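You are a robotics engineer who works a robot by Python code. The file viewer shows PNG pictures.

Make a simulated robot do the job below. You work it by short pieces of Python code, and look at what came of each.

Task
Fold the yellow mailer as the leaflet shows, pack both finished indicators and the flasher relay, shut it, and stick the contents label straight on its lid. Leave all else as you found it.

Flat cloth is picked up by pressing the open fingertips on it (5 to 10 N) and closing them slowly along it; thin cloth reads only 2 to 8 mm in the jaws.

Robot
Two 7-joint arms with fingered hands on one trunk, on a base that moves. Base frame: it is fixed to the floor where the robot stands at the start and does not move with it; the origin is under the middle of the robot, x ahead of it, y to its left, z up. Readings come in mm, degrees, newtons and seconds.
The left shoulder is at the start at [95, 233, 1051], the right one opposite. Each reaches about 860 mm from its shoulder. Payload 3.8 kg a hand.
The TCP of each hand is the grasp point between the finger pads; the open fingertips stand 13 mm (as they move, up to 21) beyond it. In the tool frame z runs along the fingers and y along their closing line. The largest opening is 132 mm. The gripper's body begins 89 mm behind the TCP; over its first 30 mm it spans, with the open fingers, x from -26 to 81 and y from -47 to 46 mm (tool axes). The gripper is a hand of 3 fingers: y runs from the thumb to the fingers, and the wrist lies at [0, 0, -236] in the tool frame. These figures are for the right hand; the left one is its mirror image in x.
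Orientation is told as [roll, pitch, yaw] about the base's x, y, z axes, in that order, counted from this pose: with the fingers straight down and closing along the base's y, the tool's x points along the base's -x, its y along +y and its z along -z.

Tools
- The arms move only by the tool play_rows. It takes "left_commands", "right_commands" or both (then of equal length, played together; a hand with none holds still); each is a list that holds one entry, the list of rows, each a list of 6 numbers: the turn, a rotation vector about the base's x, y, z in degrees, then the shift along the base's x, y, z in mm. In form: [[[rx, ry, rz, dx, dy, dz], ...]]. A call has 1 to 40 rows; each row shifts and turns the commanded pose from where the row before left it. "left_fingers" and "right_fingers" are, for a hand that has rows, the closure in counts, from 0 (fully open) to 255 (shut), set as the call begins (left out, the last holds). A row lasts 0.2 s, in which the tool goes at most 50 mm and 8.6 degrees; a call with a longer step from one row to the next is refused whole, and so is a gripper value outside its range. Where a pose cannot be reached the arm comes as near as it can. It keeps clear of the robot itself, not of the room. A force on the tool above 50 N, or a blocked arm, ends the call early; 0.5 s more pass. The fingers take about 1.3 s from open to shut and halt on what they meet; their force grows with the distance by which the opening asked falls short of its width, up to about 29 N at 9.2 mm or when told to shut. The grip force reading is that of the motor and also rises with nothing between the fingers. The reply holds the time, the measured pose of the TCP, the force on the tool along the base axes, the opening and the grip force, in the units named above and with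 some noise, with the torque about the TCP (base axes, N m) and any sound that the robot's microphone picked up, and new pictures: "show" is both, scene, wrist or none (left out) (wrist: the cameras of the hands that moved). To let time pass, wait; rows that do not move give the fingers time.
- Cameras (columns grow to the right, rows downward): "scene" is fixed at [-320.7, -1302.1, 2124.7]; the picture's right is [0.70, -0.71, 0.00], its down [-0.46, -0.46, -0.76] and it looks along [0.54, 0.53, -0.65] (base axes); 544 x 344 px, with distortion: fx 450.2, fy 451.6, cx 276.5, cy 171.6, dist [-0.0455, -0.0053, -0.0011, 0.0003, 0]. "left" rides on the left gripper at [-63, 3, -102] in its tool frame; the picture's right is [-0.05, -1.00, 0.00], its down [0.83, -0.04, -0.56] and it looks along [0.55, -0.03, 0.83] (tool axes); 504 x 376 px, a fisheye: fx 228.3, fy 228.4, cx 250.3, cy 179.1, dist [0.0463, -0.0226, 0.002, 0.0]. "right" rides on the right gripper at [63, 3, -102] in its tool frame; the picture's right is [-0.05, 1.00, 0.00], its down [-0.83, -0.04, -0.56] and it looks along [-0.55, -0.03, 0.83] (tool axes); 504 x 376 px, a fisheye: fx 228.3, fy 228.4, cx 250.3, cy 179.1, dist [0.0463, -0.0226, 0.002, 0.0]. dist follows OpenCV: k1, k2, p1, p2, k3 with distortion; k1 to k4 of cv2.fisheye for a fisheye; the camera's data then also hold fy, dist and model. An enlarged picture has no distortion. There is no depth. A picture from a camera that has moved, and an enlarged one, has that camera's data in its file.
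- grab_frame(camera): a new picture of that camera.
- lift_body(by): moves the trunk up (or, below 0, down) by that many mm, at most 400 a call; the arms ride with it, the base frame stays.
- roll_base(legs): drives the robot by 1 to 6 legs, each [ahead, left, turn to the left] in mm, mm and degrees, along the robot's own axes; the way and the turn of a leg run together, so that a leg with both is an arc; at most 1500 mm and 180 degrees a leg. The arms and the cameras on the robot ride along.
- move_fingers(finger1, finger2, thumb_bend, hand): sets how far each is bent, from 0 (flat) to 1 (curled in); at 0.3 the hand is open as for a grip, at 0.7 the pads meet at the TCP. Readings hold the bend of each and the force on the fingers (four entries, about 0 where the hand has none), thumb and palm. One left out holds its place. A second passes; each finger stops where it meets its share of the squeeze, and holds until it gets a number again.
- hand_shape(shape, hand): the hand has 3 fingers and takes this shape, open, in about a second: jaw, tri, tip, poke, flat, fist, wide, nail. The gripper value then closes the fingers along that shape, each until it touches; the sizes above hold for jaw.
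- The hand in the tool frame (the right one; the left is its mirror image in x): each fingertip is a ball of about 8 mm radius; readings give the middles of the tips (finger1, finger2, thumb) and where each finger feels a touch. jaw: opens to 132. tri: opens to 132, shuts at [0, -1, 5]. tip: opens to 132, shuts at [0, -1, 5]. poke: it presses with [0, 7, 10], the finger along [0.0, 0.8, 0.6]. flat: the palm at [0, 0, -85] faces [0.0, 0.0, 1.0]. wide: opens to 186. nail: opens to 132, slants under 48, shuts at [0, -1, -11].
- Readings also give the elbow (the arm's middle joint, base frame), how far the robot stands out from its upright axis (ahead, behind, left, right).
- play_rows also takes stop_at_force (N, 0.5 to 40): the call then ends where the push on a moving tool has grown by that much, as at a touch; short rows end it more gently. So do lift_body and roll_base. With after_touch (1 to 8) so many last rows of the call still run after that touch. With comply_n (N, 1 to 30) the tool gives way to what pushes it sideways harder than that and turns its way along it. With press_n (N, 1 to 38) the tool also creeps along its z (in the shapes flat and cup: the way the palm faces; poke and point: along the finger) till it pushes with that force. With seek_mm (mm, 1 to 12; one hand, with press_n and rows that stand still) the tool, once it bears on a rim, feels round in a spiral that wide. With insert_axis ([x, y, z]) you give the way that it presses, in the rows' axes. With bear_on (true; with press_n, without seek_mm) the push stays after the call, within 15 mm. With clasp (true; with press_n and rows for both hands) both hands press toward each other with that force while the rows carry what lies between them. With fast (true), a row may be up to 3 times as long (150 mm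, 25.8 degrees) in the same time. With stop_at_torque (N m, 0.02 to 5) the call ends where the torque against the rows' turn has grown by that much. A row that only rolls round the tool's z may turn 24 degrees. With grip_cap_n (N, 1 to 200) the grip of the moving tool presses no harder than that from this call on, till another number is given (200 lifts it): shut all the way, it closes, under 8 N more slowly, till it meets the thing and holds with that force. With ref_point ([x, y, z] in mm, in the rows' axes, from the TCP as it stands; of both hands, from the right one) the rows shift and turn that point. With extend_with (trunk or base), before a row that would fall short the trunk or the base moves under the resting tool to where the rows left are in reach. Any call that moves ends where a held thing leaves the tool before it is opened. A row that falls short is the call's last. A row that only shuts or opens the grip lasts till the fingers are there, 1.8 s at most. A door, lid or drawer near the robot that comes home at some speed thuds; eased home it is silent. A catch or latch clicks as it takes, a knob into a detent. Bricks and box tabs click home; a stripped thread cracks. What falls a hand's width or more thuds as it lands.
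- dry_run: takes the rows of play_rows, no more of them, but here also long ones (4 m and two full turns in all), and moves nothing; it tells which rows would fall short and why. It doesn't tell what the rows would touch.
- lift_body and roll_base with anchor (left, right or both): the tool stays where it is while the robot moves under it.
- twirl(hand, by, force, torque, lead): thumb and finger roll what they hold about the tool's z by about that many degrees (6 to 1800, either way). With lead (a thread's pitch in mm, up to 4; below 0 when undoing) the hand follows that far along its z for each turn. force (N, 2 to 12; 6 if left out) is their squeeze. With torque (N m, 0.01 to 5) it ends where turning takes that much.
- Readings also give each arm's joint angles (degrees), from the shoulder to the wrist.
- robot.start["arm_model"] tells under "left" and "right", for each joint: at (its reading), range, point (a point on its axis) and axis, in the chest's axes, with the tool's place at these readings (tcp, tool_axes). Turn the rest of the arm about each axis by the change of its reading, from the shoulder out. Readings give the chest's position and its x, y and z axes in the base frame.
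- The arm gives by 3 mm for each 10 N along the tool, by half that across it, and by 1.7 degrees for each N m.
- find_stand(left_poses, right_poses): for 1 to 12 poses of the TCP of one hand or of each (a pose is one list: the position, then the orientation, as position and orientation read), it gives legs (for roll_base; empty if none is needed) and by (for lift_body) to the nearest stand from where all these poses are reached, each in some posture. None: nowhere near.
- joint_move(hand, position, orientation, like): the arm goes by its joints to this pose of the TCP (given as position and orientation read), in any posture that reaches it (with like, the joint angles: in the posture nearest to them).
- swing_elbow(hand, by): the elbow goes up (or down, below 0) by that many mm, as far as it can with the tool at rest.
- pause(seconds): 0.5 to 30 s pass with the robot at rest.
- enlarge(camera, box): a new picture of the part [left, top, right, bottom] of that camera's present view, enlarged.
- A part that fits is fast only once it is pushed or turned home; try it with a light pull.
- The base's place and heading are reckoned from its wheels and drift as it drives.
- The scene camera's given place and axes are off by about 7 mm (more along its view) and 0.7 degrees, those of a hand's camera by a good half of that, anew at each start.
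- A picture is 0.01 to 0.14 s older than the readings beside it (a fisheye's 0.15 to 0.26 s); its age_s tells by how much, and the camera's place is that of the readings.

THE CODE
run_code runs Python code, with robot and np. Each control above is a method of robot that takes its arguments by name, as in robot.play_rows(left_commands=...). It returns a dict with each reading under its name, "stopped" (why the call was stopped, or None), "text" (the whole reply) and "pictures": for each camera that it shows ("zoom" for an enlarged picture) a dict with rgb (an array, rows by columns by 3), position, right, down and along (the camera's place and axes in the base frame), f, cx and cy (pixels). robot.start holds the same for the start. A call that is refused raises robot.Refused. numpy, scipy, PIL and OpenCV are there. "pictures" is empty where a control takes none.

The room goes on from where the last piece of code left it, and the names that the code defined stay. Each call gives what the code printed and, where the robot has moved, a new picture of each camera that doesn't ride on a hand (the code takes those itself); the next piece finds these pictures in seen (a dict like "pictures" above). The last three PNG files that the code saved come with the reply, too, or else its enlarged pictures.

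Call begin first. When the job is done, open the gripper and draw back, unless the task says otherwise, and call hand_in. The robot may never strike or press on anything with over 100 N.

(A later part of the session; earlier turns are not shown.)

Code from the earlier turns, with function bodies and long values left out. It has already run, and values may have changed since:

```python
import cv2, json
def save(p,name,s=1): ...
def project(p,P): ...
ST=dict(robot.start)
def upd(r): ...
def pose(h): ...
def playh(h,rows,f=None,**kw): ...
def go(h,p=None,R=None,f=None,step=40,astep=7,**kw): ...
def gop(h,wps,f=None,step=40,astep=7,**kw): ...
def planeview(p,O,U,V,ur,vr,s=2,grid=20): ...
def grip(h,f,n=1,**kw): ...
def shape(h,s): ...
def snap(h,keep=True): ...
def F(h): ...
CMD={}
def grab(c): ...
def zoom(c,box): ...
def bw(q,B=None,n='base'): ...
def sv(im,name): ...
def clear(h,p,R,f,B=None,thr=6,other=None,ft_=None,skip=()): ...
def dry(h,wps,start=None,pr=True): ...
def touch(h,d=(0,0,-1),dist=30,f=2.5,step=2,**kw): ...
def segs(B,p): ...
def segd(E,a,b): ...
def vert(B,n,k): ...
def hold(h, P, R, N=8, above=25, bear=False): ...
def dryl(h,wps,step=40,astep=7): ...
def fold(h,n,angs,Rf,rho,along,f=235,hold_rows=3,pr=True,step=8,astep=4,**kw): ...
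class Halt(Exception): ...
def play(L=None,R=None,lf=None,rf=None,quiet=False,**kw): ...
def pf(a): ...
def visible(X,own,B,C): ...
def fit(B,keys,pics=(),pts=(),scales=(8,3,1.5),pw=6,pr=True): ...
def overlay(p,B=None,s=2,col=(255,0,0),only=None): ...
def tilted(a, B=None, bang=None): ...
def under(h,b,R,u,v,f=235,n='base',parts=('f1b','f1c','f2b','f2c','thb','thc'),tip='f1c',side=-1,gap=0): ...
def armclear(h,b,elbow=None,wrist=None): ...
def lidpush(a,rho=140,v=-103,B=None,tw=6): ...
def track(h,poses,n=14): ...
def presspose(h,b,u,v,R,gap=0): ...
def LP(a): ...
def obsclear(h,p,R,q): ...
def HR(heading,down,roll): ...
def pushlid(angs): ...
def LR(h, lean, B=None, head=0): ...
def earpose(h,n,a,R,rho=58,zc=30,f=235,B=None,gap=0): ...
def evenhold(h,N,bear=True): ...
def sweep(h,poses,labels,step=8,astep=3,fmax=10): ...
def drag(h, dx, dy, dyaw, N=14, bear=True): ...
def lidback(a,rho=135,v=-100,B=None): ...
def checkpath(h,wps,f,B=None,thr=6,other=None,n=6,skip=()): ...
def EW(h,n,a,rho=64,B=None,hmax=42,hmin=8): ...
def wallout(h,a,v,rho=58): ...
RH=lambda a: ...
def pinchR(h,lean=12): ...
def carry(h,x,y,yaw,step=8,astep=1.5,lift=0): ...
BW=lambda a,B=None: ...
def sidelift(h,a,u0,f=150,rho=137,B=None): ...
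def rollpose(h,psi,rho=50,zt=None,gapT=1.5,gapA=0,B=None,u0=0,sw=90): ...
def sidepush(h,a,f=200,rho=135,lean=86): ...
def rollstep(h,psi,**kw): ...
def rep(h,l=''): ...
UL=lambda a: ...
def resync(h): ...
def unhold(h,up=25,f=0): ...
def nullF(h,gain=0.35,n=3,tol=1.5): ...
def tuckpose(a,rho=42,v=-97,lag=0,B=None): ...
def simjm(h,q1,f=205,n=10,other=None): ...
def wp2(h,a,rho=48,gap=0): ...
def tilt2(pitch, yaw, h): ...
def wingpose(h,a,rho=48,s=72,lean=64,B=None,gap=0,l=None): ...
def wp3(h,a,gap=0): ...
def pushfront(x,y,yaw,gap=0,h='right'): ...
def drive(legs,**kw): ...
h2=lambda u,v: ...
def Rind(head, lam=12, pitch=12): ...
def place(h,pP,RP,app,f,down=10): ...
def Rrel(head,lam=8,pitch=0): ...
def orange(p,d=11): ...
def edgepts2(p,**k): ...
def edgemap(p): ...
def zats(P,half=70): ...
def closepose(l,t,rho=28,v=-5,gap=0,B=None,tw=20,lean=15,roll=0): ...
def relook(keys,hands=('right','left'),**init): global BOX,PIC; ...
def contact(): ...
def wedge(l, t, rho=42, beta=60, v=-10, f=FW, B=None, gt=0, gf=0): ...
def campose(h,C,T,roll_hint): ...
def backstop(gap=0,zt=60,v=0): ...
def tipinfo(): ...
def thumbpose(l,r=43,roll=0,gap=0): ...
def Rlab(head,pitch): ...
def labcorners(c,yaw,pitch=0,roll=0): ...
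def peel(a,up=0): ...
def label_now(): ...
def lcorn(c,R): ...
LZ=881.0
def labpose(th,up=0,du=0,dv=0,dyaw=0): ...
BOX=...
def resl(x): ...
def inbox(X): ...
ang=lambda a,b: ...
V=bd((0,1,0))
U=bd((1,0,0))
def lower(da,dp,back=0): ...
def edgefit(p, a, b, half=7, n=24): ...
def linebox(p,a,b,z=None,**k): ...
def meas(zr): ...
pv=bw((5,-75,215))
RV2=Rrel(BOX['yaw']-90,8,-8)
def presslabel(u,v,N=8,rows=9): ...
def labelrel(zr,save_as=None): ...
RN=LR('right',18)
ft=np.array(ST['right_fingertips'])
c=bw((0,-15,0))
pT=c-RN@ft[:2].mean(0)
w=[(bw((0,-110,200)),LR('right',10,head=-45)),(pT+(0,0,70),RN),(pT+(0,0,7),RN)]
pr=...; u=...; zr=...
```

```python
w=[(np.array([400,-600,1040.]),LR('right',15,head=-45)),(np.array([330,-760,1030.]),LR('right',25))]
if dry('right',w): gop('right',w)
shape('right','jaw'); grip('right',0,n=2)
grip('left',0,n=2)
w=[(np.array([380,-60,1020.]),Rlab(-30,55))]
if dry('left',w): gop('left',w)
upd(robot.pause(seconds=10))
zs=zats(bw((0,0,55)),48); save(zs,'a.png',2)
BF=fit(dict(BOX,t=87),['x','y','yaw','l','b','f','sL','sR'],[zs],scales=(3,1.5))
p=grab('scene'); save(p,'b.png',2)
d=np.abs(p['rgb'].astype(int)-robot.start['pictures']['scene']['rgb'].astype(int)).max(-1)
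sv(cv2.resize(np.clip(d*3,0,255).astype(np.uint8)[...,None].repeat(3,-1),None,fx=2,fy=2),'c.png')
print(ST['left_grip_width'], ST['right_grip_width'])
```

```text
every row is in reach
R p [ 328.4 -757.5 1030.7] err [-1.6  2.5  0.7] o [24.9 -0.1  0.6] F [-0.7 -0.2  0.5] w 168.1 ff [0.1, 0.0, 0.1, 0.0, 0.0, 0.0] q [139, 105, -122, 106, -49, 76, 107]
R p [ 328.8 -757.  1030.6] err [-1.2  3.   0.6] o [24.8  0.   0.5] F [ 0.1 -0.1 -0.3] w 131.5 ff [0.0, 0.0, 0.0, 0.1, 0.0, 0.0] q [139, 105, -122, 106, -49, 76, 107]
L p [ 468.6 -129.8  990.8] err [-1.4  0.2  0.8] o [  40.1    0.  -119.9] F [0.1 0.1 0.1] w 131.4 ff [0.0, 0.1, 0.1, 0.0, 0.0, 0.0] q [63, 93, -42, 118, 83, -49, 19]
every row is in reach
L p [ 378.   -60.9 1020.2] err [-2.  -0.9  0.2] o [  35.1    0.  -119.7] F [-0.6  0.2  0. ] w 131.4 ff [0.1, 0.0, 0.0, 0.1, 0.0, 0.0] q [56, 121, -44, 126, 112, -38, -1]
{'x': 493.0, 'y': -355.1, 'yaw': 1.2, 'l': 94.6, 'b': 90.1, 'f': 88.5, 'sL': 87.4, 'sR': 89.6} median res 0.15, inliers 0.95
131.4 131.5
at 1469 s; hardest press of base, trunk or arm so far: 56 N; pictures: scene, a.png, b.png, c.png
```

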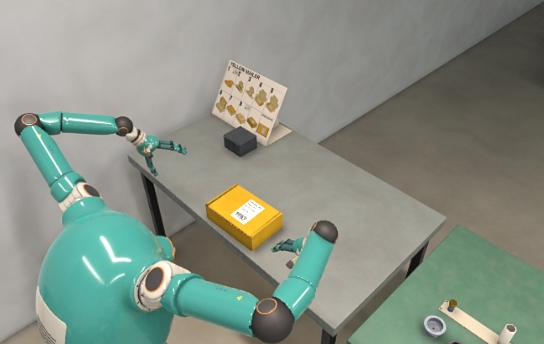

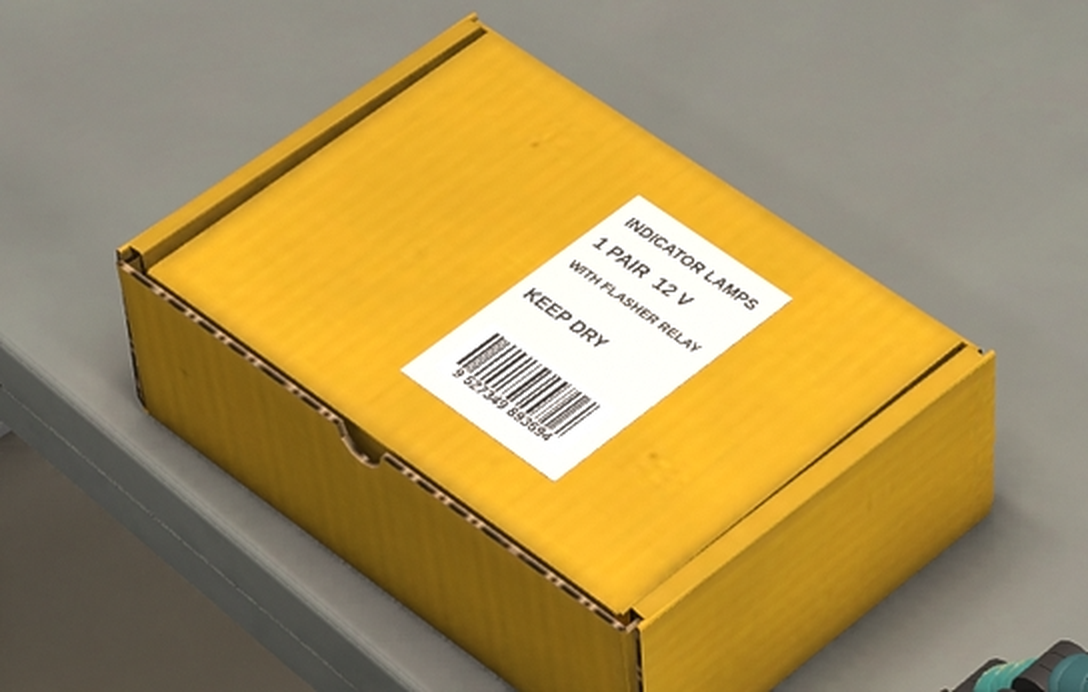

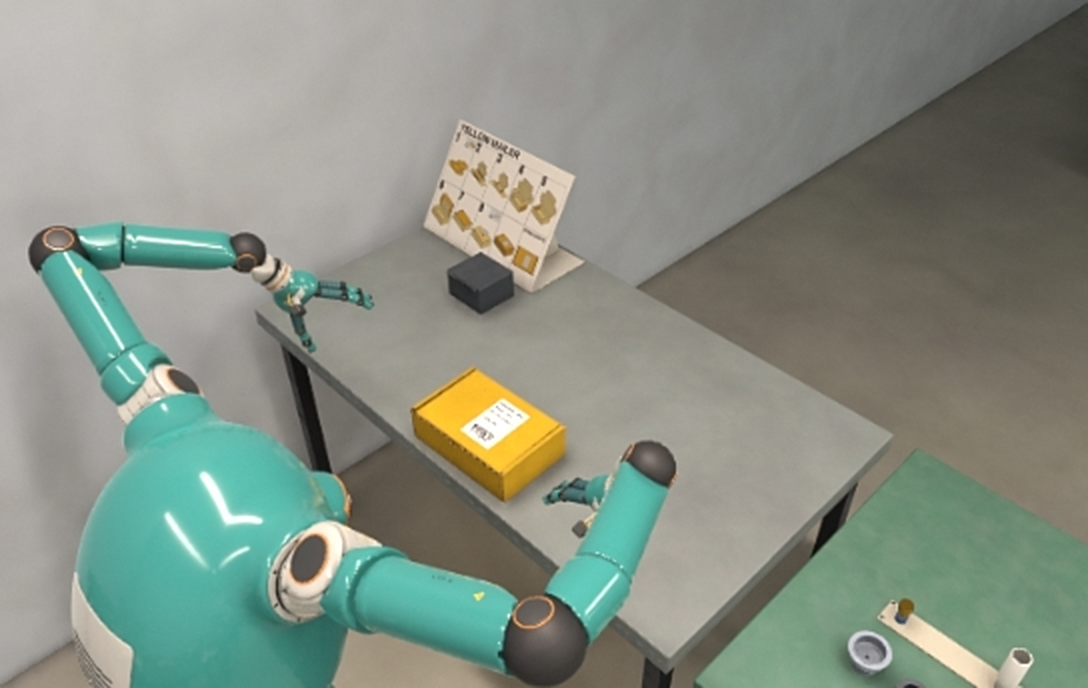

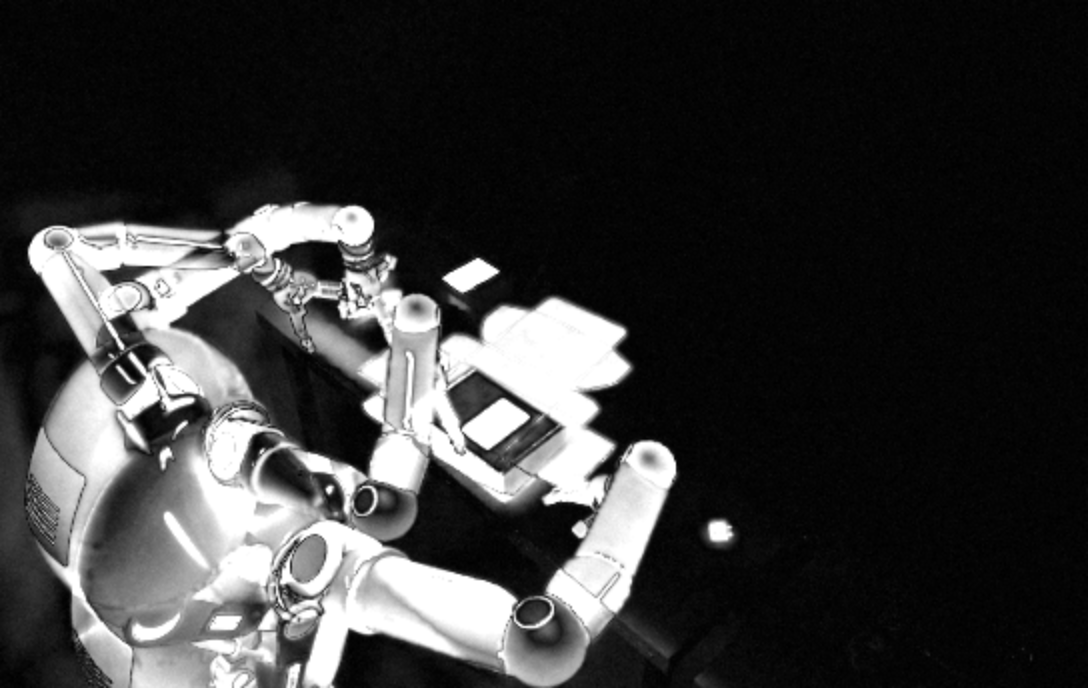

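Request:
hand_in()

```text
Handed in.
```

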